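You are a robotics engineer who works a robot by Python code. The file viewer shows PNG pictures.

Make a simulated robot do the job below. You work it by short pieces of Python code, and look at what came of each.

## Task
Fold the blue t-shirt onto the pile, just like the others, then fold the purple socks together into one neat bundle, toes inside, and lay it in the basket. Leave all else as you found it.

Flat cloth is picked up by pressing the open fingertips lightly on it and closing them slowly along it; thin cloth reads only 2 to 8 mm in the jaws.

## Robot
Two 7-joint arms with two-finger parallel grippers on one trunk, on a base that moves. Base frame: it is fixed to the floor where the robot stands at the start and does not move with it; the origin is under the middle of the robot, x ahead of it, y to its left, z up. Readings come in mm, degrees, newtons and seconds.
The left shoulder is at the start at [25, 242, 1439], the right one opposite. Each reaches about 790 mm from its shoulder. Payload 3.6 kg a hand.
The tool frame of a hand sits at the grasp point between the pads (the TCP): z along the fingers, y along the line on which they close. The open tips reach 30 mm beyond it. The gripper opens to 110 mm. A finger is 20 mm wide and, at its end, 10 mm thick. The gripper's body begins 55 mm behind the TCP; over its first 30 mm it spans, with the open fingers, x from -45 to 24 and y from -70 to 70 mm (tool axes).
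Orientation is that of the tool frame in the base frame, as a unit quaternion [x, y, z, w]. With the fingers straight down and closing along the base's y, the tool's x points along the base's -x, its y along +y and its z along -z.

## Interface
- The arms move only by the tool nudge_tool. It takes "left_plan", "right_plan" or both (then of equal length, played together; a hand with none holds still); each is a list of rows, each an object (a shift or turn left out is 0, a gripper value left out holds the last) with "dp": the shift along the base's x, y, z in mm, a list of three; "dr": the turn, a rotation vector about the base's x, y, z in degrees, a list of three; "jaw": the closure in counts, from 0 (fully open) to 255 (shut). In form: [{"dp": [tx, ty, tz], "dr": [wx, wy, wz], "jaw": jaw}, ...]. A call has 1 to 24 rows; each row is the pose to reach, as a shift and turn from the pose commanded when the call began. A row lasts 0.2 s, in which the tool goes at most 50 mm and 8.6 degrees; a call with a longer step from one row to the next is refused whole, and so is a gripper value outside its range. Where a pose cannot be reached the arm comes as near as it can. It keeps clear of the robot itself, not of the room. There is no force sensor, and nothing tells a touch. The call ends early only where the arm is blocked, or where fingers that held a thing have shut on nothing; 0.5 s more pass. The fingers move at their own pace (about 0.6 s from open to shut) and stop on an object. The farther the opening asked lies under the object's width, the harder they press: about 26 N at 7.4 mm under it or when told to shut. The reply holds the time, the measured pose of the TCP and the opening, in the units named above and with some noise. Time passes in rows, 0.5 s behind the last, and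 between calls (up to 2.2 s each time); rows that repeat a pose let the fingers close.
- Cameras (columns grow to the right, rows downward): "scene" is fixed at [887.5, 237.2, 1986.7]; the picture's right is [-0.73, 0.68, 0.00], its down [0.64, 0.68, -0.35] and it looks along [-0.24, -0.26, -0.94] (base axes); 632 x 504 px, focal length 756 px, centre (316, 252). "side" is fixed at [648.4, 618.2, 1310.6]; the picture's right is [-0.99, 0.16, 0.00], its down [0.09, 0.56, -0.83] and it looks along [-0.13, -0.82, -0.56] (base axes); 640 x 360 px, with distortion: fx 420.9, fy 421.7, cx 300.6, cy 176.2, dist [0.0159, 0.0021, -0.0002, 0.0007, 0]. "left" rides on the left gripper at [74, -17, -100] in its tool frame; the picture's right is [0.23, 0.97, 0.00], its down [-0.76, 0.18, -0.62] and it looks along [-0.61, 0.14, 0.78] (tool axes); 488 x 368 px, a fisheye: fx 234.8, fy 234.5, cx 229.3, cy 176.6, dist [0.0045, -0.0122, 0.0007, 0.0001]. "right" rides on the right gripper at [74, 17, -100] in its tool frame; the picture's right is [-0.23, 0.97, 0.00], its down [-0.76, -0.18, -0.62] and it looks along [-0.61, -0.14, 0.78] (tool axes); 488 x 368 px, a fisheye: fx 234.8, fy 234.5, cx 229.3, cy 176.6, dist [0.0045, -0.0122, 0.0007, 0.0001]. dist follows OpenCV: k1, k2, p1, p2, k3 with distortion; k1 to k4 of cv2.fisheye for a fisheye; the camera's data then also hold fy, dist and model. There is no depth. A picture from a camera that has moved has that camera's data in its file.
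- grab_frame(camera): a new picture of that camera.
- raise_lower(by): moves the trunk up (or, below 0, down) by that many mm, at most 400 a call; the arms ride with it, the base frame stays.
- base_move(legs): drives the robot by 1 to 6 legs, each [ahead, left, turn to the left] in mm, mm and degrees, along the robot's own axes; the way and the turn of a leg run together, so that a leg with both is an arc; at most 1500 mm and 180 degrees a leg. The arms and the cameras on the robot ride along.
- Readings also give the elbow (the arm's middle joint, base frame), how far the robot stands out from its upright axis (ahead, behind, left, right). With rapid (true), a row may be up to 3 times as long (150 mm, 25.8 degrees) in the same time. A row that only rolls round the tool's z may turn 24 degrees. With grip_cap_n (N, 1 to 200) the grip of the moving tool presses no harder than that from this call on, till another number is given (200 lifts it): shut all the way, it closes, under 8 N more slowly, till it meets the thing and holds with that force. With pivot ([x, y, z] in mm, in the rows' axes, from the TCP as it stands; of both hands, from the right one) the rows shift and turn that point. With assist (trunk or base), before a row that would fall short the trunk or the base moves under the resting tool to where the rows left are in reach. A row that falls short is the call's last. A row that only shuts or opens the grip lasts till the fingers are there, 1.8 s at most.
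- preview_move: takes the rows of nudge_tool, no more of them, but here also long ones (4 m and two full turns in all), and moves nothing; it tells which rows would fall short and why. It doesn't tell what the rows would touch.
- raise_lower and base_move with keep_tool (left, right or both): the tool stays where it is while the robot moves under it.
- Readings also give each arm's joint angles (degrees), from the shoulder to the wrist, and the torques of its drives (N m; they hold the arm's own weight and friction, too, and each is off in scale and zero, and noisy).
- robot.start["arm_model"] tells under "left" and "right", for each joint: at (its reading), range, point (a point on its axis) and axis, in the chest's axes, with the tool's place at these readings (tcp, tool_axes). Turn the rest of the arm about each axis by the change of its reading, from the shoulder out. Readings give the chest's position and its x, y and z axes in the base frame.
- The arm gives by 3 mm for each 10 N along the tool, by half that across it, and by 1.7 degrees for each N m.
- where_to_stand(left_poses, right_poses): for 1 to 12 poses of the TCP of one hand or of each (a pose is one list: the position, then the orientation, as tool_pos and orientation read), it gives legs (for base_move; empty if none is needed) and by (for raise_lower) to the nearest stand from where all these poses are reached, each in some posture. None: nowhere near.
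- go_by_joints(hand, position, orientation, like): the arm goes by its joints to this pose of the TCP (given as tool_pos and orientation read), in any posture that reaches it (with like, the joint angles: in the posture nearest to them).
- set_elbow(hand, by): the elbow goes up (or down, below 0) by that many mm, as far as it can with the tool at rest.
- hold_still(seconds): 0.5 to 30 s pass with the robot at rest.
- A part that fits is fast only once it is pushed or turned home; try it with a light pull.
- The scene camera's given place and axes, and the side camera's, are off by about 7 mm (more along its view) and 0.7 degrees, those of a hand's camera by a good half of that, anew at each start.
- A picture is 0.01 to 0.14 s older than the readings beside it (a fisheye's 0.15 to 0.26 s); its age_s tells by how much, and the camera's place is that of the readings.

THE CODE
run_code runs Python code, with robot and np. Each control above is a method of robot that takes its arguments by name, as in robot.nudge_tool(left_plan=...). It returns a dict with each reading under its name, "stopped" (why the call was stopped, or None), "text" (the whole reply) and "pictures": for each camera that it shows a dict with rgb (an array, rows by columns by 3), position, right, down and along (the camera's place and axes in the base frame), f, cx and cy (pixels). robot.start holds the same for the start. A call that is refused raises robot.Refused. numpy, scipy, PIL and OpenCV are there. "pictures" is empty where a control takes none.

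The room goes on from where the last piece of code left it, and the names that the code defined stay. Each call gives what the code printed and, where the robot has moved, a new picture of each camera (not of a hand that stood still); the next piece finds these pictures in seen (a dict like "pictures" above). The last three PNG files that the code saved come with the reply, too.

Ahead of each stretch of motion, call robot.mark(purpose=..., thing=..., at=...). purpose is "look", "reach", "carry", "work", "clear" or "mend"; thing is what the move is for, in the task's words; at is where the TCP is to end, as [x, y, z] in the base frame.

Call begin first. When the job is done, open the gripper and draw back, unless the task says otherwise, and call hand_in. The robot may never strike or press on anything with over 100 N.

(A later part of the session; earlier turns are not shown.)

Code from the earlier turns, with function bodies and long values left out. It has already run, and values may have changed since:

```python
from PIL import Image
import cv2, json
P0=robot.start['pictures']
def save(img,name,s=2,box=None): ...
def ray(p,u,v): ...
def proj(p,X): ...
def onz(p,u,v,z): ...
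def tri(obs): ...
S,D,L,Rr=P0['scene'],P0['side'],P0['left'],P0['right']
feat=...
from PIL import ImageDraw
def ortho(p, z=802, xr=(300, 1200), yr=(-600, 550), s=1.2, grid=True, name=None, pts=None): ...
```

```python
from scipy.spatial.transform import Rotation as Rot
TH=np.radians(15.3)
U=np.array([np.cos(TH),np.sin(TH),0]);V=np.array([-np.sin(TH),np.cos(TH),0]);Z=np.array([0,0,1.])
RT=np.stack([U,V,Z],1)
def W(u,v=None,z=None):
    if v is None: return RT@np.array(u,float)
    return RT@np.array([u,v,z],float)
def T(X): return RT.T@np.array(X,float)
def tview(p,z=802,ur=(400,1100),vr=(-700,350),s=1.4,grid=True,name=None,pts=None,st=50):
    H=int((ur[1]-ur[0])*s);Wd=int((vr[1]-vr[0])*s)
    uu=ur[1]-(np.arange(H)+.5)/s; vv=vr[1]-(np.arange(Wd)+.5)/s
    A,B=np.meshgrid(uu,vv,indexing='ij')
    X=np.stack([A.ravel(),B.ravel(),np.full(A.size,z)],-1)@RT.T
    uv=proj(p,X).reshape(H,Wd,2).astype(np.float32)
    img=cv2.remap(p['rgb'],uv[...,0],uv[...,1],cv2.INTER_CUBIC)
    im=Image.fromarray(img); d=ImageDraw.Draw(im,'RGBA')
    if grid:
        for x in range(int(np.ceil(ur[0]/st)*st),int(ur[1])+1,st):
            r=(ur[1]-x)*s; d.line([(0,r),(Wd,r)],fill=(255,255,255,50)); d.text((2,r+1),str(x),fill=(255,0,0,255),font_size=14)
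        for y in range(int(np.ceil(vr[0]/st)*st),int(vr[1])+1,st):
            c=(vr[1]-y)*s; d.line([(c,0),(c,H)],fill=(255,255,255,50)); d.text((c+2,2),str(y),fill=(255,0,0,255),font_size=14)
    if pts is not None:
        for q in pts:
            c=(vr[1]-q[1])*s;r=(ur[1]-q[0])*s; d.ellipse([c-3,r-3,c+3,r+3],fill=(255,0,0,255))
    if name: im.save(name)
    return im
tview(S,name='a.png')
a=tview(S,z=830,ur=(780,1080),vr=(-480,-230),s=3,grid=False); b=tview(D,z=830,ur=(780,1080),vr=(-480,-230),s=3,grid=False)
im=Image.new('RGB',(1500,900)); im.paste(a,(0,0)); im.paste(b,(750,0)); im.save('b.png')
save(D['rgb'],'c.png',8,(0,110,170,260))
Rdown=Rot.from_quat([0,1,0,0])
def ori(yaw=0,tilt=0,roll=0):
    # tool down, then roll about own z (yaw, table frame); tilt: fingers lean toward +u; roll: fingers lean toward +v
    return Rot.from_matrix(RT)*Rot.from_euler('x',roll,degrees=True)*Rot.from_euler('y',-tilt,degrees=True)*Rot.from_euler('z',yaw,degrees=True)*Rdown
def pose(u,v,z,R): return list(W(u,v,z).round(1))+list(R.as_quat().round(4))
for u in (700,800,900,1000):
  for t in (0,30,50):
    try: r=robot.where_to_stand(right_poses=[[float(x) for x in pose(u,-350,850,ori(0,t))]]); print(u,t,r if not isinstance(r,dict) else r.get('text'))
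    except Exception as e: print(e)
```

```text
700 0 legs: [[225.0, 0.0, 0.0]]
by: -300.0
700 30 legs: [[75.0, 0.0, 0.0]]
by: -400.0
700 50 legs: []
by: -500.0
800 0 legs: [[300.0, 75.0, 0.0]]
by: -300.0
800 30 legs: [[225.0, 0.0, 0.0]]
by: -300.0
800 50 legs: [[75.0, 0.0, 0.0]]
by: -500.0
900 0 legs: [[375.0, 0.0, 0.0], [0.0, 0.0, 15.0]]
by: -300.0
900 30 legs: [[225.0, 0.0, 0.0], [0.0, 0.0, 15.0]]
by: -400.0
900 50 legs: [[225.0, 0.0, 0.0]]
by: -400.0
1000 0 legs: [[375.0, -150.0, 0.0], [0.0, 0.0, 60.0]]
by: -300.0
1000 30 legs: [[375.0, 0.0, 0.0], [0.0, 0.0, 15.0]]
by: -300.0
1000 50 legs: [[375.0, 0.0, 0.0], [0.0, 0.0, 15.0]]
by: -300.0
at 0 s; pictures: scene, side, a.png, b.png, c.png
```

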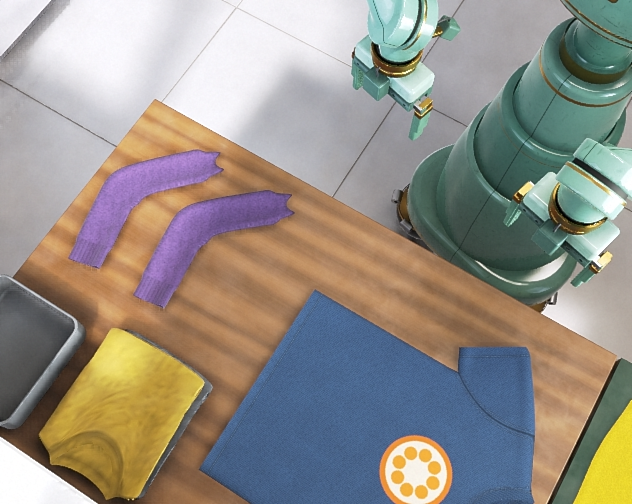

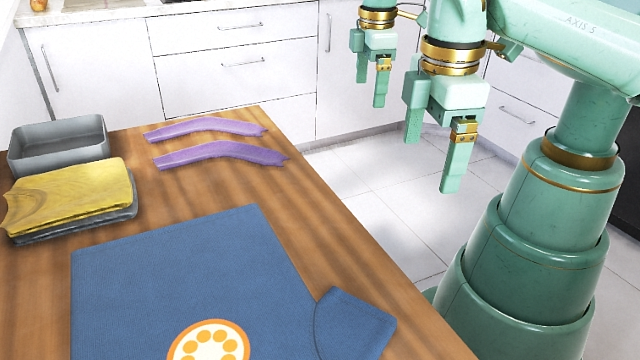

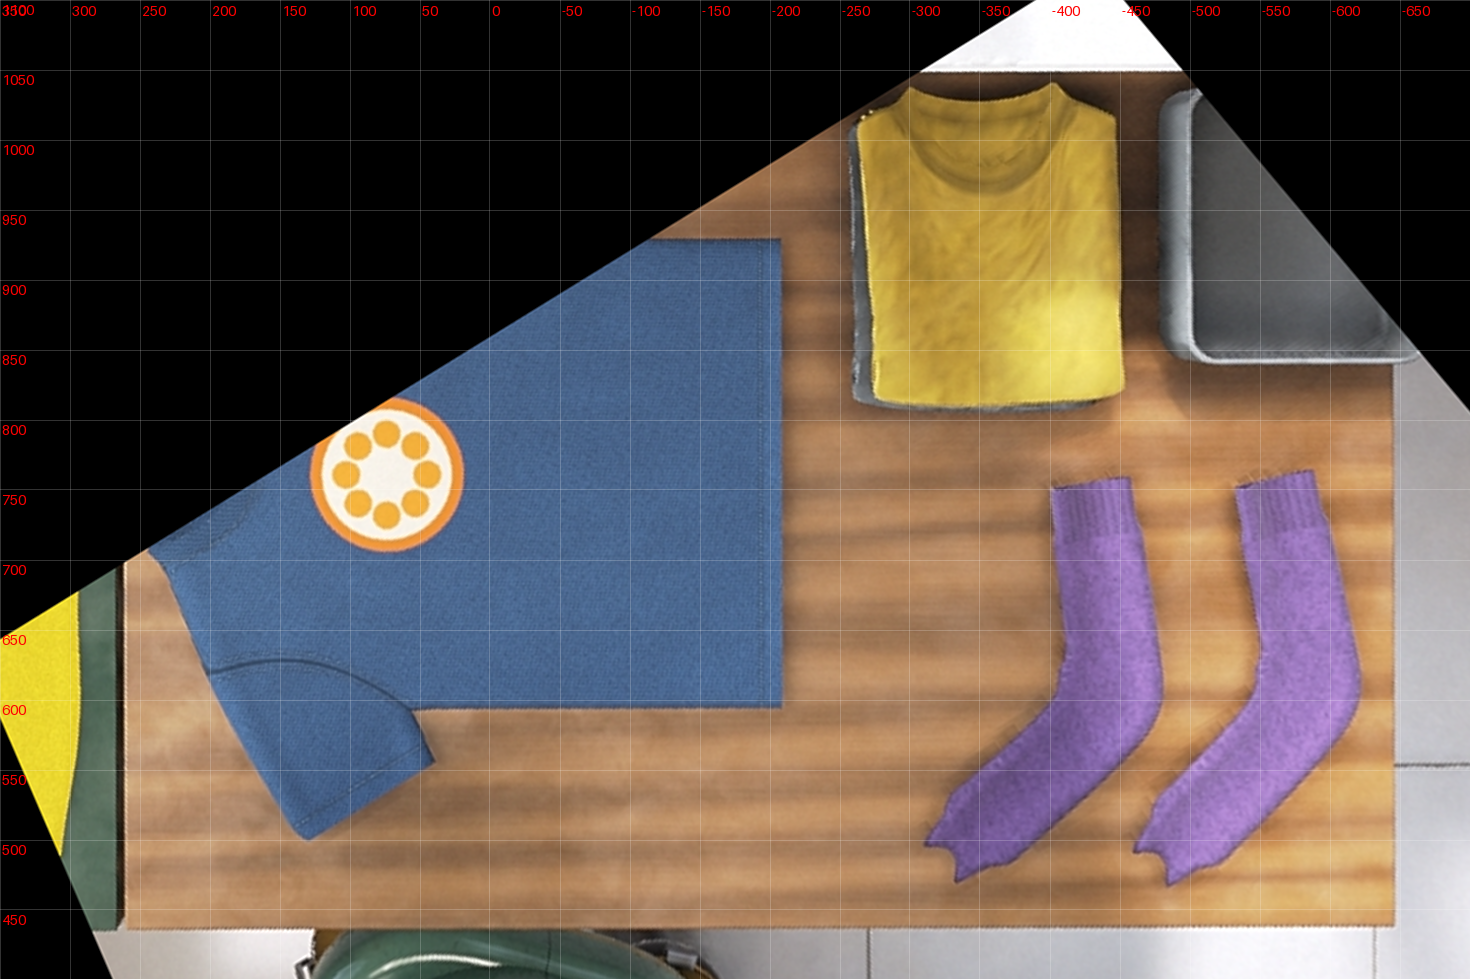

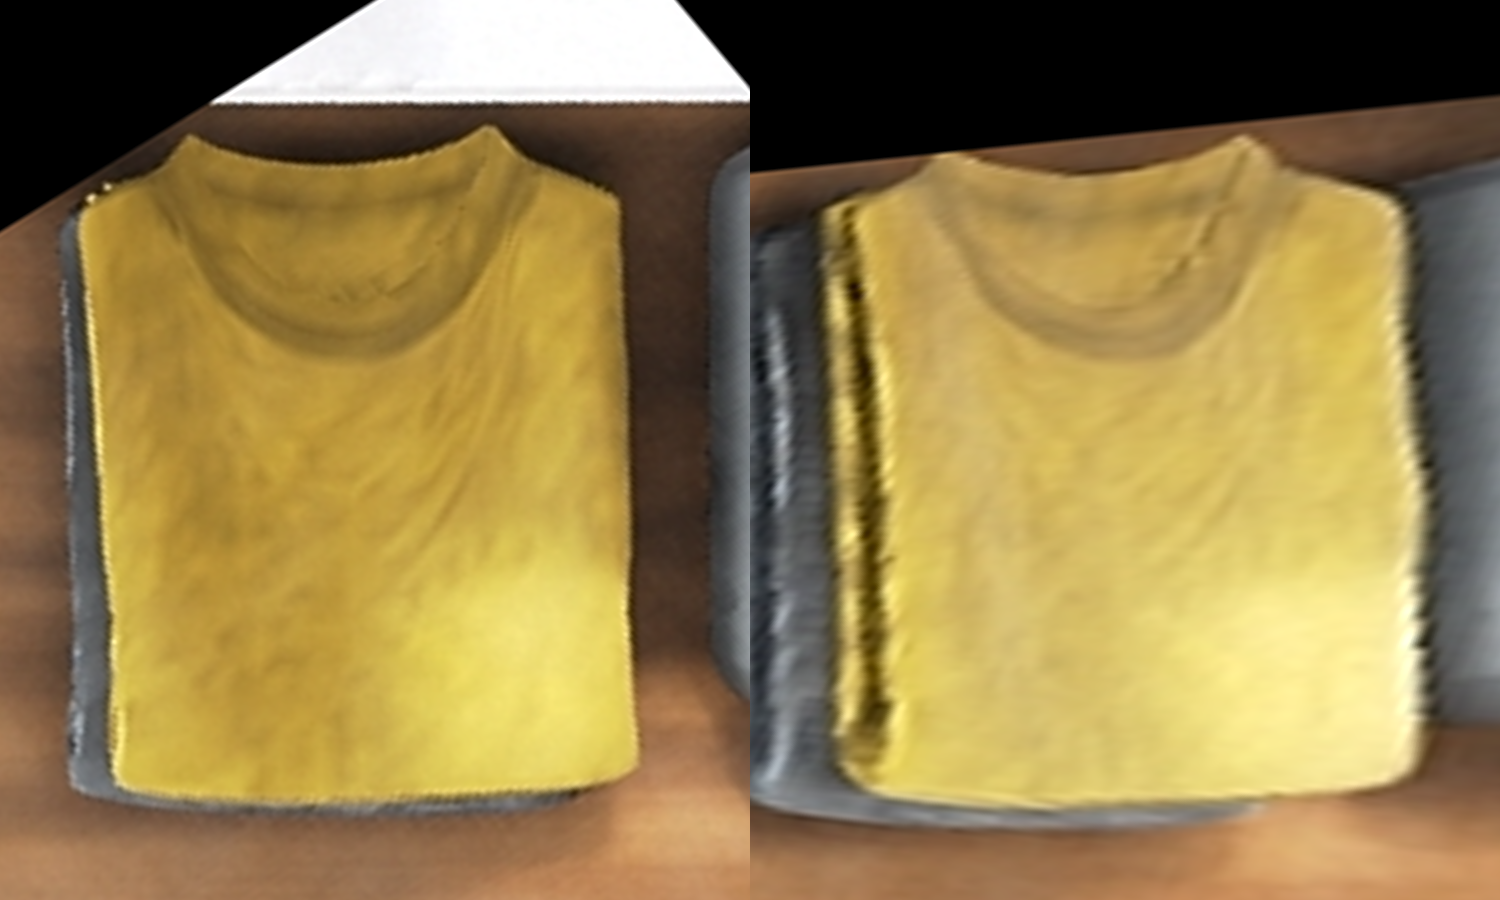

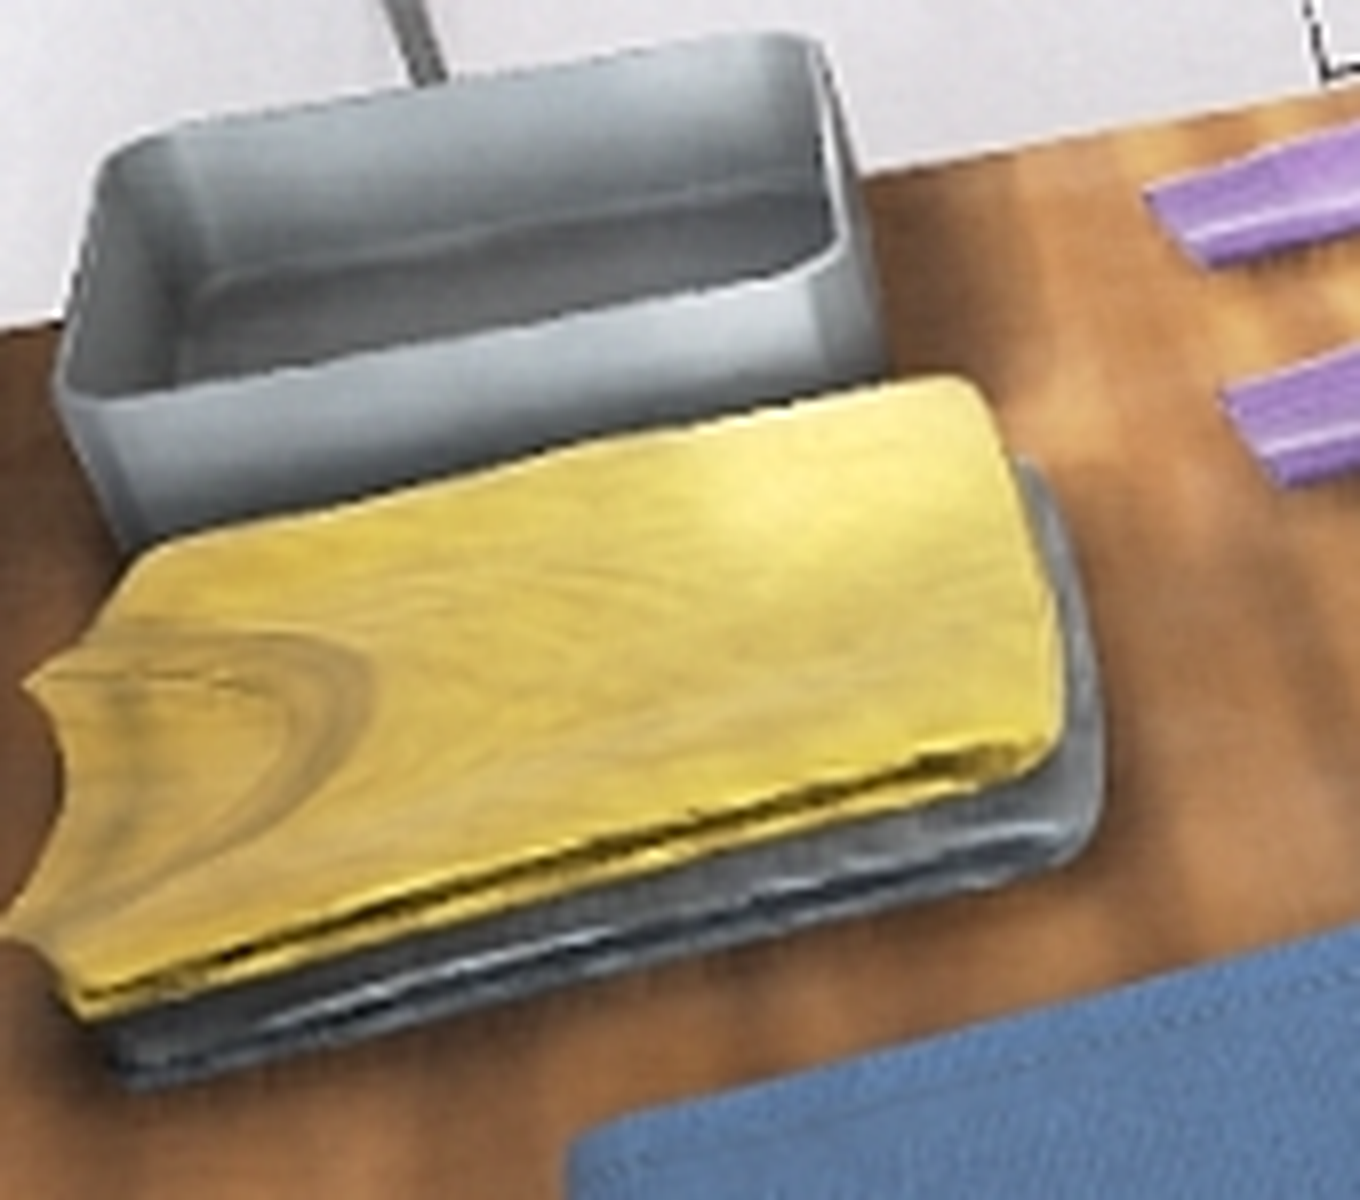

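```python
def sil(p,u,v):
    o,d=ray(p,u,v)
    # nearest approach to the vertical axis through the origin
    t=-(o[:2]@d[:2])/(d[:2]@d[:2]); X=o+t*d
    return X.round(0), round(np.hypot(*X[:2]))
for q in [(1407,215),(1375,315),(1318,365),(1262,480),(1228,500),(1165,610),(1130,660),(1085,770),(1555,400),(1520,580),(1485,760),(1560,280)]:
    print('side',q,sil(D,q[0]/2.5,q[1]/2.5))
for q in [(1370,90),(1328,155),(1290,185),(1228,255),(1195,285),(1140,365),(1060,395),(1025,460),(985,490),(1443,660),(1395,745)]:
    print('scene',q,sil(S,q[0]/2.5,q[1]/2.5))
im=Image.fromarray(S['rgb']).resize((1580,1260),Image.LANCZOS); d=ImageDraw.Draw(im)
a=np.linspace(0,2*np.pi,100)
for r,z,c in [(270,0,'red'),(250,200,'blue'),(130,800,'yellow')]:
    uv=proj(S,np.stack([r*np.cos(a),r*np.sin(a),z+0*a],-1))*2.5+1
    d.line([tuple(x) for x in uv],fill=c)
im.crop((900,100,1580,900)).resize((1020,1200)).save('a.png')
save(Rr['rgb'],'b.png',3)
save(L['rgb'],'c.png',7,(300,120,488,320))
```

```text
side (1407, 215) (array([  46.,  -42., 1004.]), 62)
side (1375, 315) (array([ 43., -40., 922.]), 59)
side (1318, 365) (array([ 64., -55., 870.]), 85)
side (1262, 480) (array([ 74., -62., 748.]), 97)
side (1228, 500) (array([ 92., -74., 719.]), 118)
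side (1165, 610) (array([113., -86., 574.]), 142)
side (1130, 660) (array([130., -94., 497.]), 161)
side (1085, 770) (array([ 143., -101.,  315.]), 175)
side (1555, 400) (array([-45.,  55., 893.]), 71)
side (1520, 580) (array([-63.,  84., 739.]), 105)
side (1485, 760) (array([-81., 118., 558.]), 144)
side (1560, 280) (array([-27.,  32., 980.]), 42)
scene (1370, 90) (array([ 32., -86., 885.]), 91)
scene (1328, 155) (array([ 36., -93., 804.]), 99)
scene (1290, 185) (array([  44., -108.,  757.]), 116)
scene (1228, 255) (array([  56., -128.,  647.]), 140)
scene (1195, 285) (array([  65., -142.,  594.]), 156)
scene (1140, 365) (array([  78., -159.,  447.]), 177)
scene (1060, 395) (array([ 120., -207.,  376.]), 239)
scene (1025, 460) (array([ 132., -219.,  234.]), 256)
scene (985, 490) (array([ 158., -241.,  164.]), 289)
scene (1443, 660) (array([ -5., 215., 249.]), 215)
scene (1395, 745) (array([  1., 240.,  42.]), 240)
at 0 s; pictures: a.png, b.png, c.png
```

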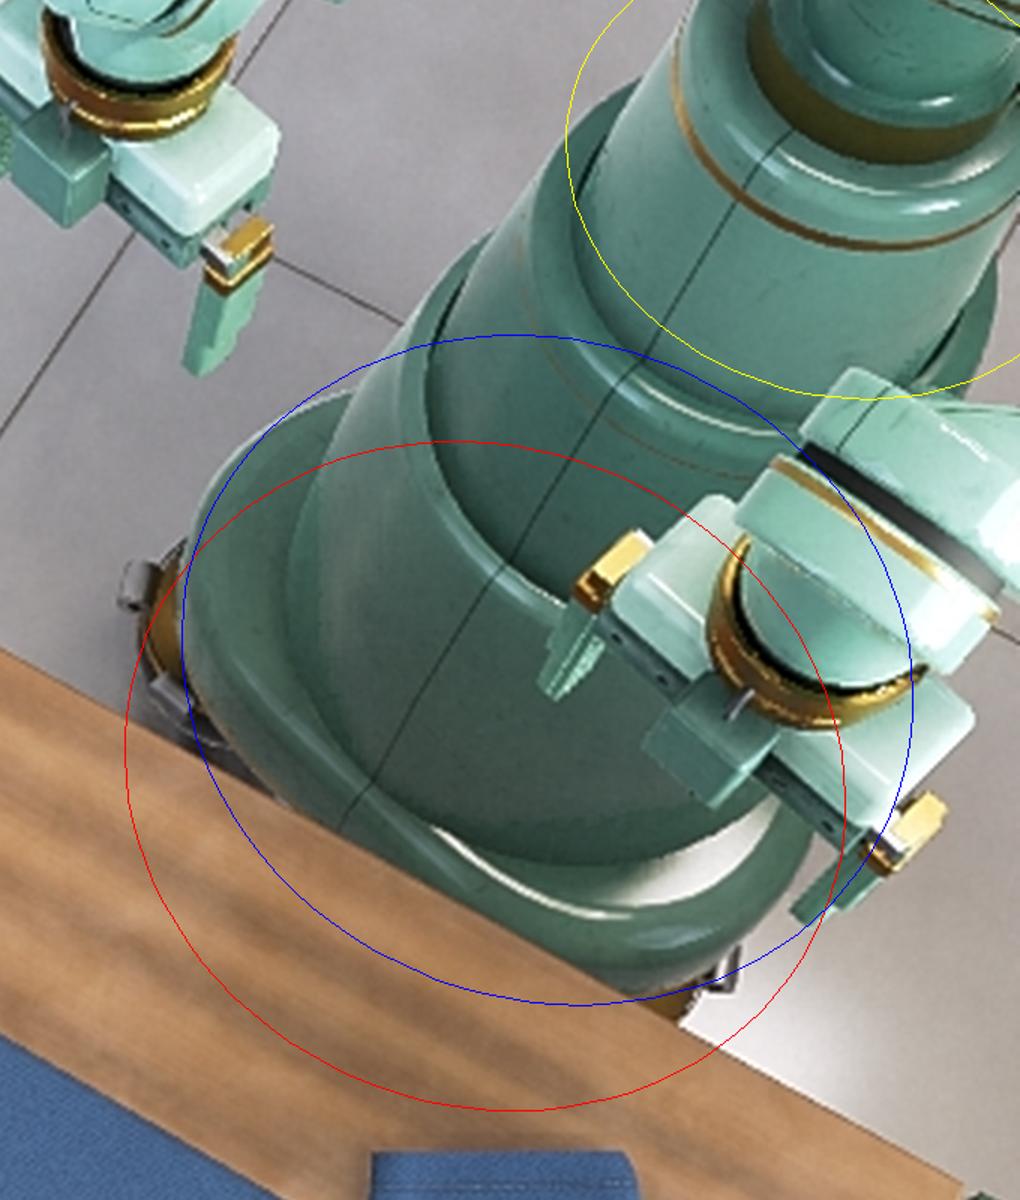

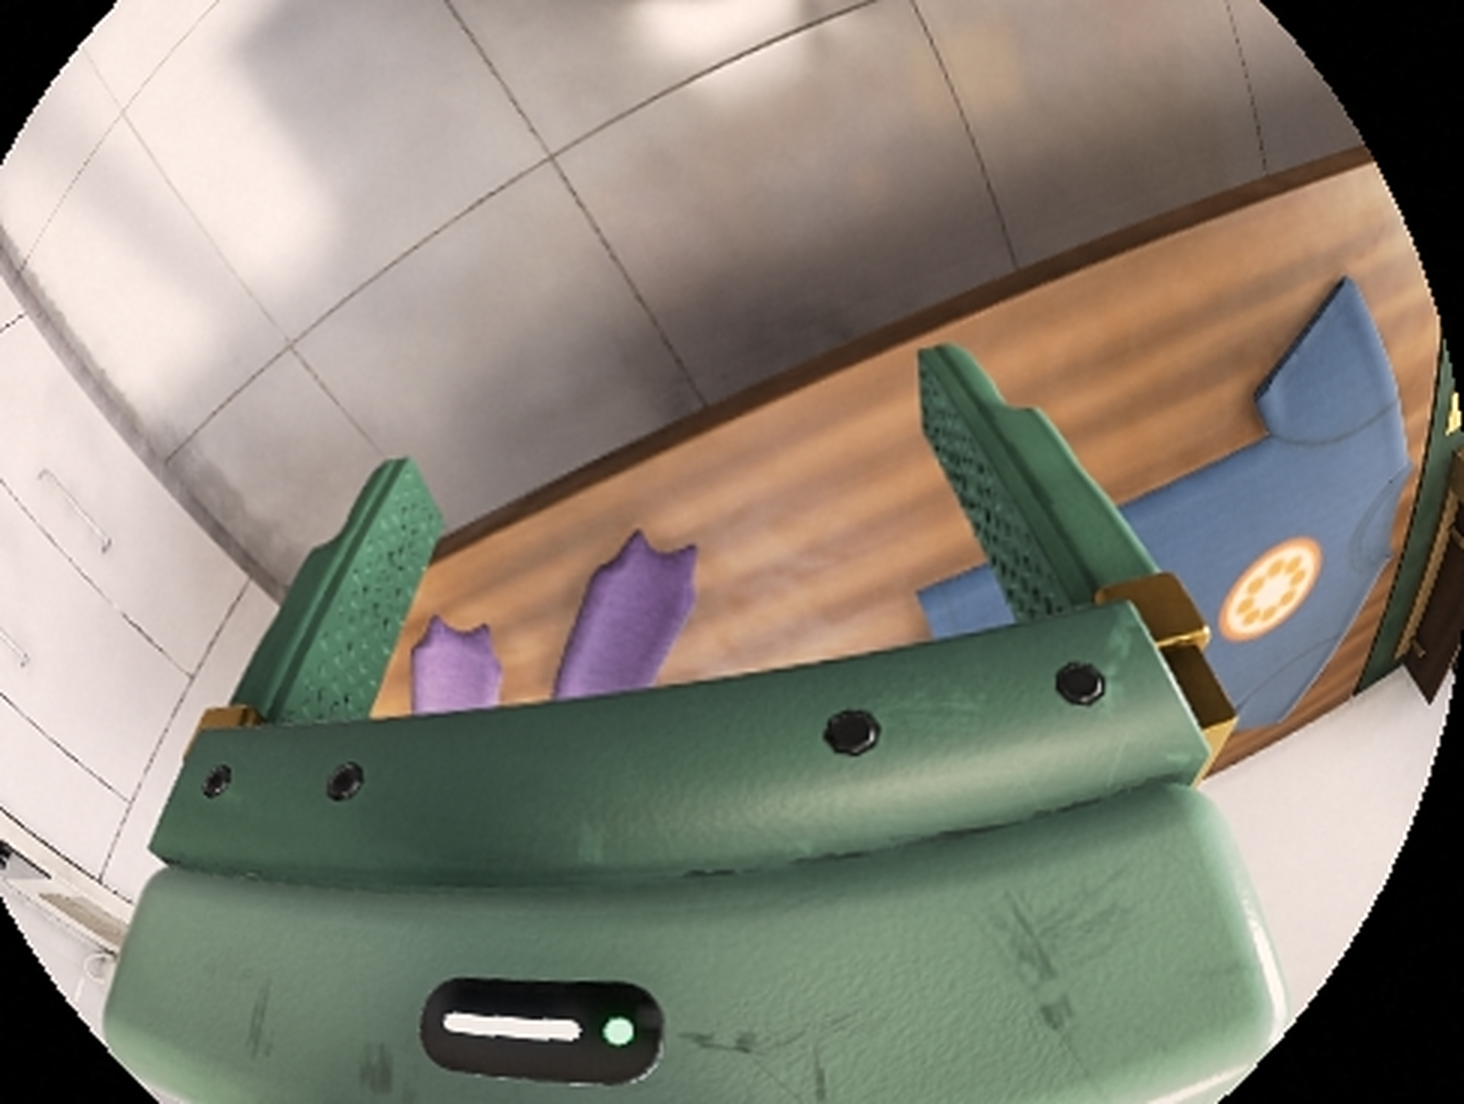

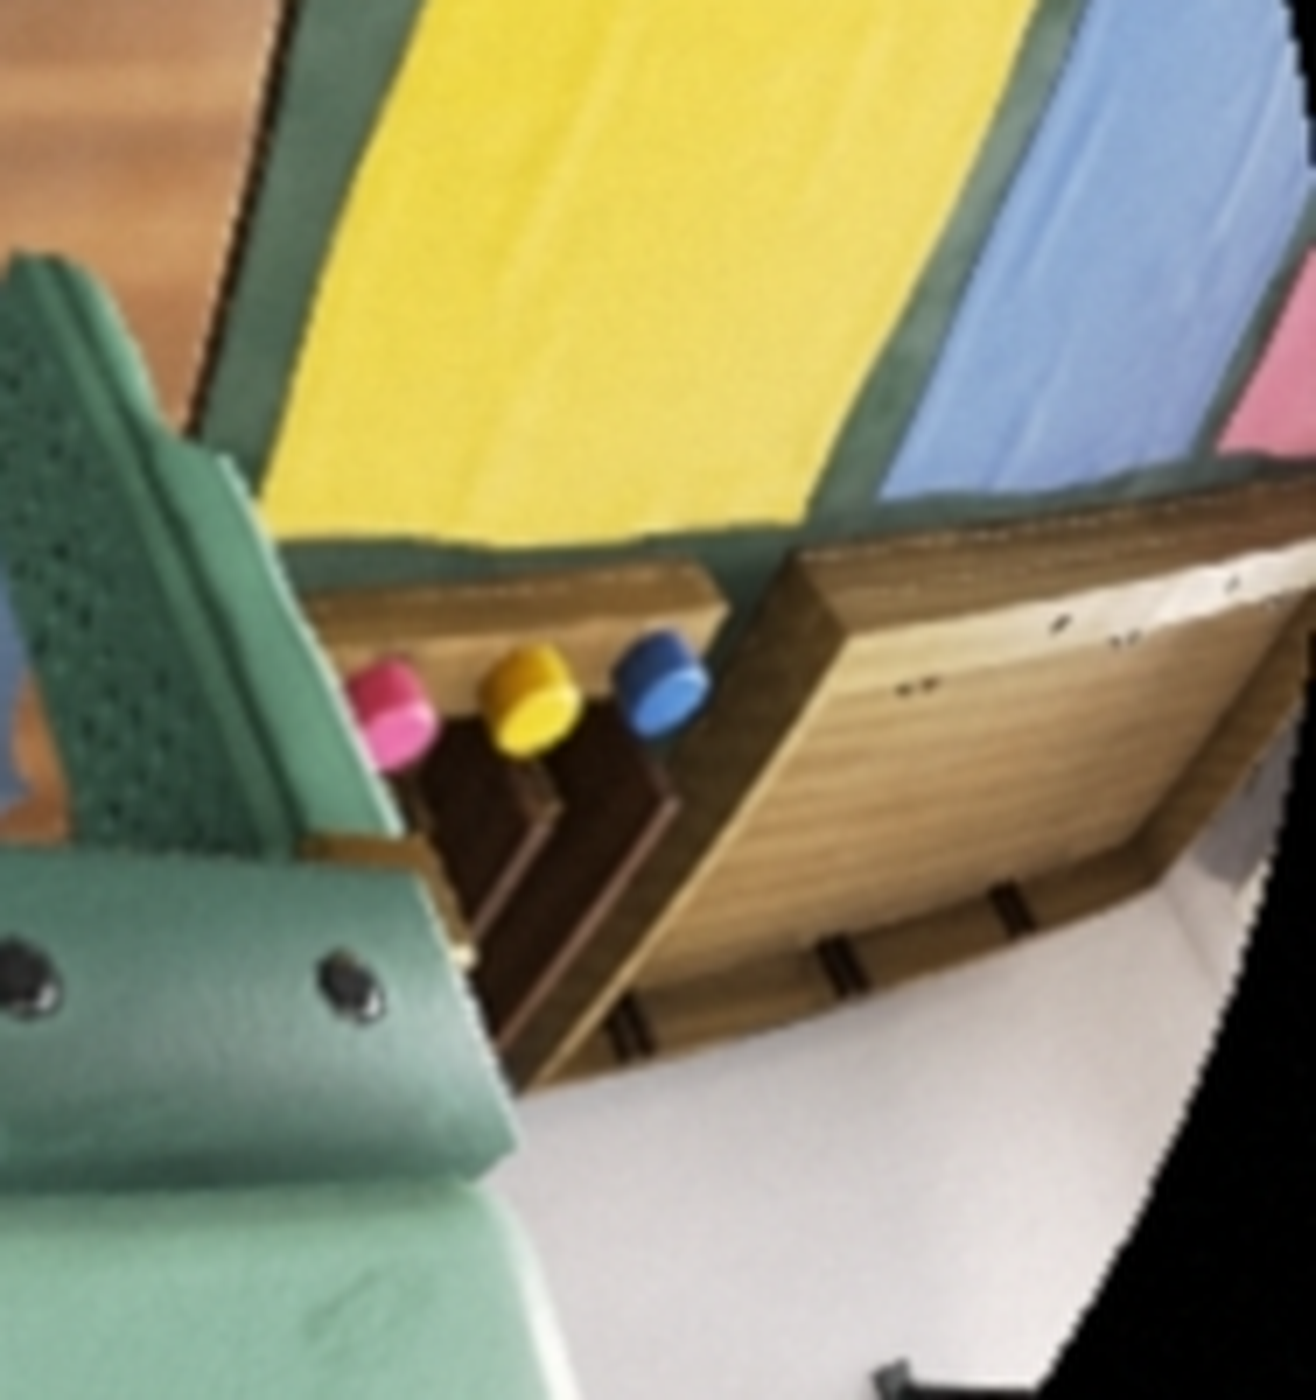

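```python
st=robot.start
def curpose(h,s=None):
    s=s or st
    return np.array(s[h+'_tool_pos'],float),Rot.from_quat(s[h+'_orientation'])
def tcp_from_tip(tip,R): return W(tip)-30*R.apply([0,0,1])
def vprev(seqs,ub,vb,dz,head=0):
    # preview as if the base stood at (ub,vb) square to the table with the trunk dz lower
    x0,y0,h0=st['robot x, y, heading']
    M=Rot.from_euler('z',h0-15.3-head,degrees=True)
    kw={}
    for h,seq in seqs.items():
        p0,R0=curpose(h); rows=[]
        for tip,R in seq:
            p=M.apply(tcp_from_tip(tip,R)-W(ub,vb,0))+[x0,y0,dz]; Rn=M*R
            rows.append({'dp':[float(a) for a in p-p0],'dr':[float(a) for a in np.degrees((Rn*R0.inv()).as_rotvec())]})
        kw[h+'_plan']=rows
    r=robot.preview_move(**kw); return r
def seq1(v,yaw):
    return [((674,v,900),ori(yaw)),((674,v,800),ori(yaw)),((700,v,1000),ori(yaw,15)),((640,v-70,1160),ori(yaw,35)),((560,v-70,1150),ori(yaw,35)),((736,v-70,976),ori(yaw,35)),((560,v-70,810),ori(yaw,45)),((520,v-70,860),ori(yaw,45))]
for yl,yr in [(-90,-90),(90,90)]:
    r=vprev({'left':seq1(205,yl),'right':seq1(-198,yr)},230,-40,180); print(yl,yr,r['text'])
print(r.keys())
for q,z in [((1068,665),860),((1068,665),900),((1040,620),800),((1200,603),800),((1250,598),800),((1015,590),800)]: print(q,T(onz(L,q[0]/3,q[1]/3,z)).round())
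```

```text
-90 -90 left hand would fall short: row 5, 6 (row 5: joint 4 at its end (1 is at the shoulder); short by 41.0 mm and 0.0 degrees; another posture of the arm reaches the last pose; with assist the robot looks for a place from which the rows are in reach)
right hand would fall short: row 5, 6, 7, 8 (row 5: joint 4 at its end (1 is at the shoulder); short by 52.0 mm and 0.0 degrees; another posture of the arm reaches the last pose; with assist the robot looks for a place from which the rows are in reach)
90 90 left hand would fall short: row 4, 5, 6, 7, 8 (row 4: joint 3, 7 at its end (1 is at the shoulder); short by 160.0 mm and 20.0 degrees; another posture of the arm reaches the last pose; with assist the robot looks for a place from which the rows are in reach)
right hand would fall short: row 1, 2, 3, 4, 5, 6, 7, 8 (row 1: joint 3, 7 at its end (1 is at the shoulder); short by 51.0 mm and 39.0 degrees; another posture of the arm reaches the last pose; with assist the robot looks for a place from which the rows are in reach)
dict_keys(['stopped', 'text', 'left hand would fall short', 'right hand would fall short', 'pictures'])
(1068, 665) [717. 323. 860.]
(1068, 665) [667. 288. 900.]
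(1040, 620) [733. 329. 800.]
(1200, 603) [732. 494. 800.]
(1250, 598) [733. 560. 800.]
(1015, 590) [699. 297. 800.]
at 0 s; pictures: scene, side
```

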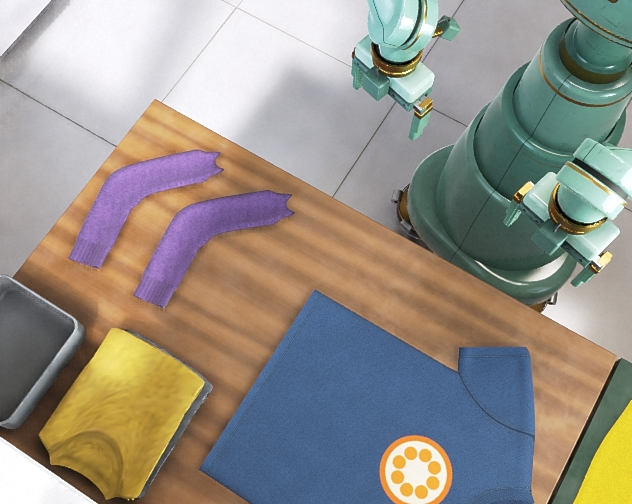

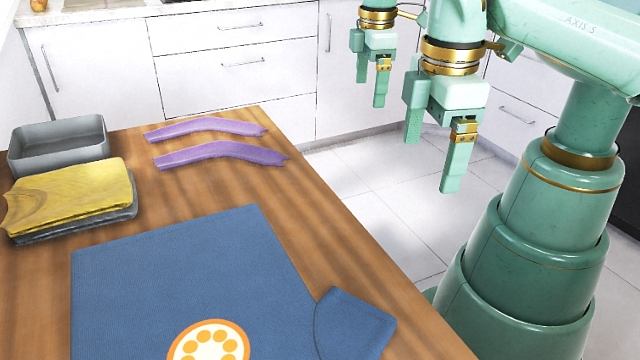

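```python
AM=robot.start['arm_model']
def fk(h,q):
    m=AM[h]; R=np.eye(3); t=np.zeros(3); pts=[]
    for i in range(7):
        a=np.array(m['axis'][i]);a=a/np.linalg.norm(a);p=np.array(m['point'][i])
        pts.append(R@p+t)
        Ri=Rot.from_rotvec(a*np.radians(q[i]-m['at'][i])).as_matrix()
        t=R@(p-Ri@p)+t; R=R@Ri
    return R@np.array(m['tcp'])+t, R@np.array(m['tool_axes']).T, np.array(pts)
def short(r): return r['text'].replace('; with assist the robot looks for a place from which the rows are in reach','').replace(' (1 is at the shoulder)','')
def seq1(v,yaw,uf=740,dv=-70,t1=15):
    return [((674,v,900),ori(yaw)),((674,v,800),ori(yaw)),((720,v,1000),ori(yaw,t1/2)),((680,v+dv,1160),ori(yaw,t1)),((uf-174,v+dv,1160),ori(yaw,t1)),((uf-87,v+dv,1063),ori(yaw,t1)),((uf,v+dv,976),ori(yaw,t1+5)),((uf-88,v+dv,888),ori(yaw,35)),((uf-176,v+dv,810),ori(yaw,45)),((uf-215,v+dv,860),ori(yaw,45))]
for ub,dz in [(130,200),(170,150),(200,100),(240,0),(240,50),(170,200)]:
  for t1 in (10,25):
    r=vprev({'left':seq1(205,-90,t1=t1),'right':seq1(-198,-90,t1=t1)},ub,-40,dz); print(ub,dz,t1,short(r))
```

```text
130 200 10 right hand would fall short: row 9, 10 (row 9: joint 5 at its end; short by 107.0 mm and 9.0 degrees; another posture of the arm reaches the last pose)
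130 200 25 right hand would fall short: row 9, 10 (row 9: joint 5 at its end; short by 107.0 mm and 9.0 degrees; another posture of the arm reaches the last pose)
170 150 10 right hand would fall short: row 8, 9, 10 (row 8: joint 5 at its end; short by 17.0 mm and 3.0 degrees; another posture of the arm reaches the last pose)
170 150 25 right hand would fall short: row 8, 9, 10 (row 8: joint 5 at its end; short by 22.0 mm and 1.0 degrees; another posture of the arm reaches the last pose)
200 100 10 right hand would fall short: row 8, 9, 10 (row 8: joint 5 at its end; short by 38.0 mm and 6.0 degrees; another posture of the arm reaches the last pose)
200 100 25 right hand would fall short: row 8, 9, 10 (row 8: joint 5 at its end; short by 60.0 mm and 3.0 degrees; another posture of the arm reaches the last pose)
240 0 10 right hand would fall short: row 8, 9, 10 (row 8: joint 5 at its end; short by 64.0 mm and 10.0 degrees; another posture of the arm reaches the last pose)
240 0 25 left hand would fall short: row 5 (row 5: joint 4 at its end; short by 11.0 mm and 0.0 degrees; another posture of the arm reaches the last pose)
right hand would fall short: row 5, 8, 9, 10 (row 5: joint 4, 5 at its end; short by 22.0 mm and 0.0 degrees; another posture of the arm reaches the last pose)
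240 50 10 right hand would fall short: row 8, 9, 10 (row 8: joint 5 at its end; short by 62.0 mm and 10.0 degrees; another posture of the arm reaches the last pose)
240 50 25 left hand would fall short: row 5 (row 5: joint 4 at its end; short by 22.0 mm and 0.0 degrees; another posture of the arm reaches the last pose)
right hand would fall short: row 5, 8, 9, 10 (row 5: joint 4 at its end; short by 34.0 mm and 0.0 degrees; another posture of the arm reaches the last pose)
170 200 10 right hand would fall short: row 9, 10 (row 9: joint 5 at its end; short by 124.0 mm and 10.0 degrees; another posture of the arm reaches the last pose)
170 200 25 right hand would fall short: row 9, 10 (row 9: joint 5 at its end; short by 124.0 mm and 10.0 degrees; another posture of the arm reaches the last pose)
at 0 s; pictures: scene, side
```

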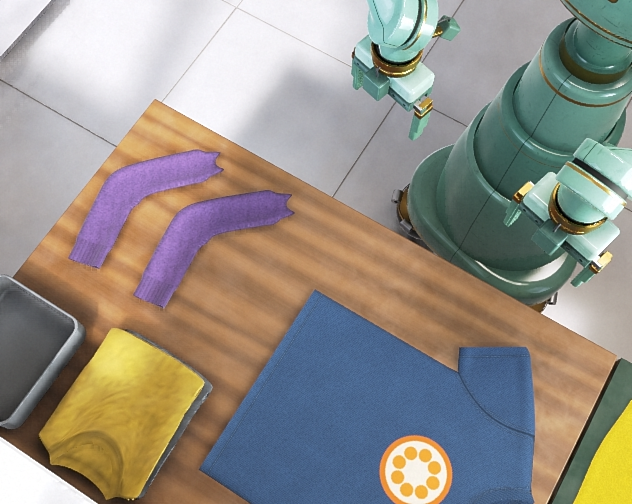

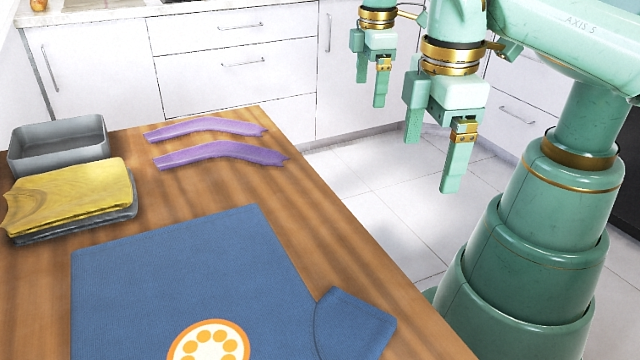

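```python
from scipy.optimize import least_squares
print(fk('right',AM['left']['at'])[:2])
LO=np.array(AM['left']['range'])[:,0];HI=np.array(AM['left']['range'])[:,1]
def ik(h,p,R,q0,w=0.02):
    Rm=R.as_matrix()
    def f(q):
        a,b,_=fk(h,q)
        return np.r_[a-p,200*Rot.from_matrix(b@Rm.T).as_rotvec(),w*(q-q0),0.3*np.maximum(0,q-(HI-15)),0.3*np.maximum(0,(LO+15)-q)]
    s=least_squares(f,np.clip(q0,LO+.1,HI-.1),bounds=(LO,HI))
    return s.x,np.linalg.norm(s.fun[:6])
def tochest(tip,R,ub,vb,zc,head=0):
    M=Rot.from_euler('z',-15.3-head,degrees=True)
    return M.apply(tcp_from_tip(tip,R)-W(ub,vb,0))-[6,0,zc],M*R
def follow(h,seq,ub,vb,zc,q,head=0,n=3,pr=True):
    prev=None
    for tip,R in seq:
        subs=[(tip,R)] if prev is None else [(np.array(prev[0])*(1-s)+np.array(tip)*s,Rot.from_rotvec((R*prev[1].inv()).as_rotvec()*s)*prev[1]) for s in np.arange(1,n+1)/n]
        for a,b in subs:
            q,e=ik(h,*tochest(a,b,ub,vb,zc,head),q)
        el=fk(h,q)[2][3]
        if pr: print(h,np.round(tip),q.round().astype(int),round(e,1),'elbow',(el+[ub+6,vb,zc]).round())
        prev=(tip,R)
    return q
qL=follow('left',seq1(205,-90),170,-40,1260,np.array(AM['left']['at']))
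qR=follow('right',seq1(-198,90),170,-40,1260,np.array([22,17,-29,98,80,-139,0.]))
def seq2(h):
    u0,v1,y=(728,-275,-180) if h=='left' else (578,-420,0)
    return [((u0,-60,900),ori(y)),((u0,-60,805),ori(y)),((u0,-60,1080),ori(y,10)),((720,-60+(75 if h=='left' else -75),1090),ori(y+90,30))]
def seq3(h):
    v1,y=(-272,-90) if h=='left' else (-422,90)
    return [((800,v1,1090),ori(y,30)),((1025,v1,1080),ori(y,60)),((920,v1,950),ori(y,55)),((820,v1,840),ori(y,45)),((780,v1,880),ori(y,45))]
for h,q in (('left',qL),('right',qR)):
    q=follow(h,seq2(h),200,-40,1240,q); q=follow(h,seq3(h),290,-347,1240,q)
```

```text
(array([ 406.00043127, -184.3660004 , -390.94555261]), array([[-9.99994062e-01, -5.25741167e-03,  7.57457641e-03],
       [-5.33214777e-03,  1.00000468e+00,  4.64891392e-04],
       [-7.58318515e-03,  4.50695351e-04, -9.99990130e-01]]))
left [674 205 900] [  40   19  -26   80   87 -140  -14] 0.0 elbow [ 408.  293. 1049.]
left [674 205 800] [  37   18  -30   66   68 -113  -34] 0.0 elbow [ 395.  282. 1033.]
left [ 720  205 1000] [  53   22  -31   80   96 -144   -8] 0.0 elbow [ 446.  307. 1104.]
left [ 680  135 1160] [  80   30  -54   95  129 -149   25] 0.0 elbow [ 476.  337. 1227.]
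left [ 566  135 1160] [  86   42  -62  123  141 -142   42] 0.0 elbow [ 444.  392. 1256.]
left [ 653  135 1063] [  63   33  -51  106  113 -141   21] 0.0 elbow [ 449.  351. 1152.]
left [740 135 976] [  54   23  -47   86   78 -116  -11] 0.0 elbow [ 445.  306. 1103.]
left [652 135 888] [ 31  35 -53 111  46 -96  -5] 0.0 elbow [ 349.  362. 1039.]
left [564 135 810] [ 14  40 -63 116  10 -80   7] 0.0 elbow [ 268.  383. 1015.]
left [525 135 860] [  9  43 -60 130  14 -93   9] 0.0 elbow [ 248.  398. 1021.]
right [ 674 -198  900] [  42    9  -29   77   83 -143   -6] 0.0 elbow [ 420. -316. 1045.]
right [ 674 -198  800] [  39    9  -35   63   65 -113  -27] 0.0 elbow [ 409. -313. 1033.]
right [ 720 -198 1000] [  54   11  -33   78   93 -148    1] 0.0 elbow [ 461. -326. 1099.]
right [ 680 -268 1160] [  77   37  -50   97  130 -149   19] 0.0 elbow [ 457. -450. 1221.]
right [ 566 -268 1160] [  82   51  -57  124  142 -143   34] 0.0 elbow [ 411. -509. 1245.]
right [ 653 -268 1063] [  59   39  -46  108  114 -140   14] 0.0 elbow [ 425. -463. 1147.]
right [ 740 -268  976] [  51   28  -41   87   79 -116  -18] 0.0 elbow [ 429. -413. 1098.]
right [ 652 -268  888] [ 24  40 -44 113  47 -91 -14] 0.0 elbow [ 318. -468. 1041.]
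right [ 564 -268  810] [  3  45 -49 117   9 -70  -3] 0.0 elbow [ 228. -487. 1026.]
right [ 525 -268  860] [ -2  50 -46 131  13 -81   0] 0.0 elbow [ 208. -507. 1043.]
left [728 -60 900] [  65   -9  -60   43   86 -113  -98] 0.1 elbow [ 507.  127. 1125.]
left [728 -60 805] [  67  -18  -89   16   99  -84 -120] 3.0 elbow [ 490.   79. 1126.]
left [ 728  -60 1080] [  96    2  -88   66  121 -109  -81] 0.0 elbow [ 536.  184. 1273.]
left [ 720   15 1090] [103  21 -99 100 100 -94  20] 0.0 elbow [ 519.  289. 1305.]
left [ 800 -272 1090] [104  25 -99 105 100 -94  21] 0.0 elbow [ 602.    3. 1306.]
left [1025 -272 1080] [  91   11 -103   61   53  -58    3] 0.0 elbow [ 627.  -76. 1240.]
left [ 920 -272  950] [  80   18 -107   84   42  -72   26] 0.0 elbow [ 614.  -33. 1181.]
left [ 820 -272  840] [  70   20 -111   92   41  -78   35] 0.0 elbow [ 597.  -24. 1129.]
left [ 780 -272  880] [  72   24 -109  106   46  -91   40] 0.0 elbow [ 595.   -4. 1142.]
right [578 -60 900] [  61   15  -78   99  104 -120  120] 0.0 elbow [ 498. -337. 1096.]
right [578 -60 805] [  50   13  -79   89   86 -109  107] 0.0 elbow [ 467. -327. 1046.]
right [ 578  -60 1080] [  90   17  -80  111  127 -124  136] 0.0 elbow [ 532. -345. 1248.]
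right [ 720 -135 1090] [  68   21  -55  105   97 -139   23] 0.0 elbow [ 510. -369. 1142.]
right [ 800 -422 1090] [  69   18  -57  105   98 -140   28] 0.0 elbow [ 605. -664. 1147.]
right [1025 -422 1080] [ 74  10 -70  61  38 -69 -13] 0.0 elbow [ 619. -613. 1165.]
right [ 920 -422  950] [ 57  18 -73  84  31 -80   3] 0.0 elbow [ 576. -661. 1082.]
right [ 820 -422  840] [ 45  22 -77  92  30 -85  10] 0.0 elbow [ 533. -677. 1032.]
right [ 780 -422  880] [ 43  24 -74 106  35 -99  15] 0.0 elbow [ 522. -693. 1028.]
at 0 s; pictures: none, as the robot has not moved
```

```python
CMD={}
def upd(r,reset=False):
    global st
    st=r
    if reset:
        for h in ('left','right'): CMD[h]=curpose(h,r)
def tip_of(p,R): return T(p+30*R.apply([0,0,1]))
def report(r=None):
    r=r or st
    print('t',r.get('t'),'stopped',r.get('stopped'))
    for h in ('left','right'):
        p,R=curpose(h,r)
        e=(T(p-CMD[h][0]).round(1) if h in CMD else None)
        print(h,'tip',tip_of(p,R).round(1),'err',e,'open',r[h+'_opening'],'q',np.round(r[h+'_joint angles']).astype(int),'tq',r[h+'_joint torques'],'elb',T(r[h+'_elbow']).round())
    x,y,hd=r['robot x, y, heading']; print('base',T([x,y,0]).round(),round(hd-15.3,1),'chest',T(r['chest position']).round(),r['stands out'])
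def base_leg(ub,vb,head=0,cur=None):
    x,y,hd=cur or st['robot x, y, heading']; th=15.3+head-hd
    d=Rot.from_euler('z',-(hd+th/2),degrees=True).apply(W(ub,vb,0)-[x,y,0])/np.sinc(np.radians(th)/2/np.pi)
    return [round(float(d[0]),1),round(float(d[1]),1),round(float(th),1)]
def fl(a): return [float(x) for x in a]
robot.mark(purpose='reach',thing='blue t-shirt',at=fl(W(674,-198,930)))
leg=base_leg(170,-40,cur=(0,0,0)); print(leg)
r=robot.base_move(legs=[leg]); upd(r,True); report()
if not r['stopped']:
    r=robot.raise_lower(by=-190,keep_tool='both'); upd(r,True); report(); print(r['text'])
```

```text
[174.3, -17.1, 15.3]
t 2.5 stopped None
left tip [ 576.7  143.3 1010.9] err [0. 0. 0.] open 110.0 q [  22   17  -29   98   80 -139   84] tq [9.85, 0.34, 2.19, 5.76, 0.06, -0.18, 0.0] elb [ 331.  280. 1167.]
right tip [ 561.4 -170.8  978.8] err [0. 0. 0.] open 110.0 q [  74   28 -112   94 -131   73 -126] tq [11.87, 0.55, 6.7, 0.92, 0.12, 0.05, 0.18] elb [ 466. -404. 1343.]
base [169. -41.   0.] 0.0 chest [ 176.  -40. 1439.] [460.0, 330.0, 390.0, 440.0]
t 5.7 stopped None
left tip [ 576.4  143.1 1011.9] err [0. 0. 0.] open 110.0 q [  62   39  -53  118  137 -152  131] tq [10.99, 1.02, 5.54, 2.28, -0.06, -0.18, -0.07] elb [ 450.  379. 1123.]
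right tip [ 561.  -170.8  980. ] err [0. 0. 0.] open 110.0 q [ 100   36 -104  119 -121   93 -126] tq [10.7, -0.09, 7.25, -0.78, 0.18, -0.01, 0.08] elb [ 490. -445. 1262.]
base [168. -41.   0.] 0.0 chest [ 205.  -40. 1251.] [470.0, 330.0, 500.0, 470.0]
t: 5.7
left_tool_pos: [518.4, 290.1, 1041.9]
left_orientation: [-0.129, 0.992, 0.0, -0.003]
left_opening: 110.0
left_joint angles: [62.4, 38.9, -52.9, 118.4, 136.7, -151.6, 130.6]
left_joint torques: [10.99, 1.02, 5.54, 2.28, -0.06, -0.18, -0.07]
left_elbow: [334.0, 484.0, 1123.0]
right_tool_pos: [585.9, -16.7, 1010.0]
right_orientation: [-0.136, 0.991, 0.0, 0.005]
right_opening: 110.0
right_joint angles: [99.7, 36.4, -104.3, 118.7, -121.2, 93.3, -126.0]
right_joint torques: [10.7, -0.09, 7.25, -0.78, 0.18, -0.01, 0.08]
right_elbow: [590.1, -299.9, 1262.1]
trunk travel left (down, up): [-362.0, 401.0]
robot x, y, heading: [173.2, 4.8, 15.3]
stands out: [470.0, 330.0, 500.0, 470.0]
chest position: [208.0, 15.0, 1250.8]
chest axes: [[0.9607, 0.2603, -0.0968], [-0.2616, 0.9652, 0.0], [0.0934, 0.0253, 0.9953]]
at 6 s; pictures: scene, right, left, side
```

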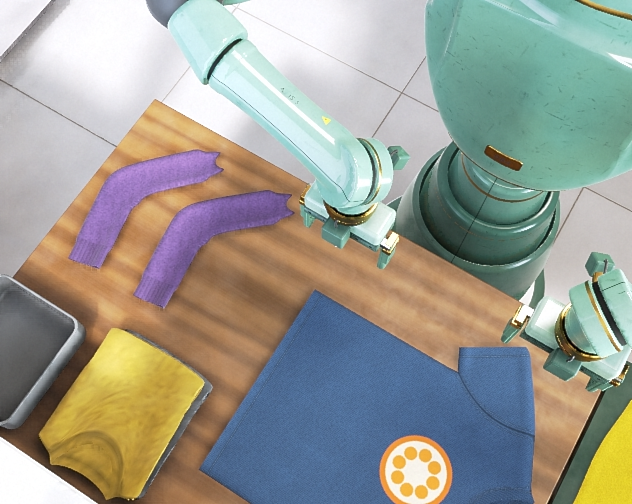

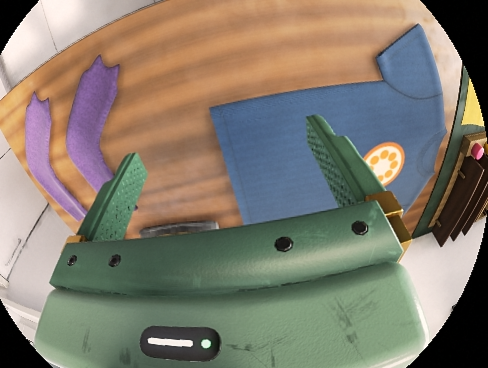

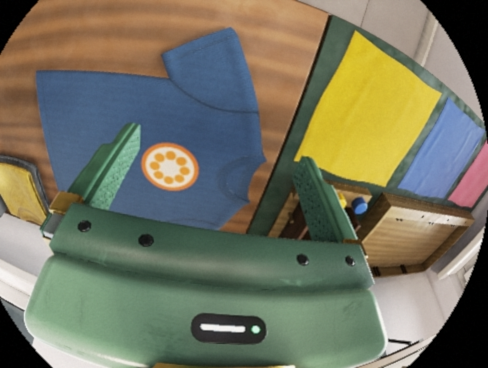

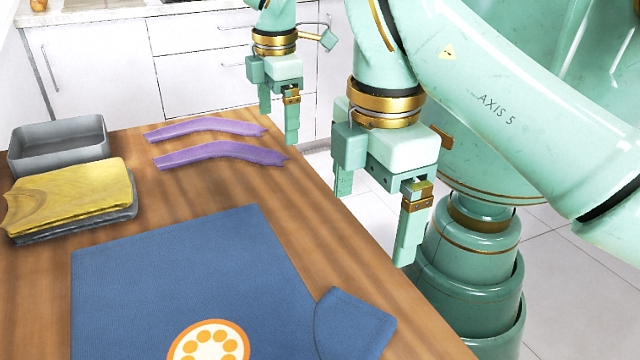

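```python
P1=dict(seen)
tview(P1['left'],name='a.png',ur=(420,1000),vr=(-300,450),s=1.8)
tview(P1['right'],name='b.png',ur=(420,1000),vr=(-650,300),s=1.5)
save(P1['left']['rgb'],'c.png',3)
```

```text
at 6 s; pictures: a.png, b.png, c.png
```

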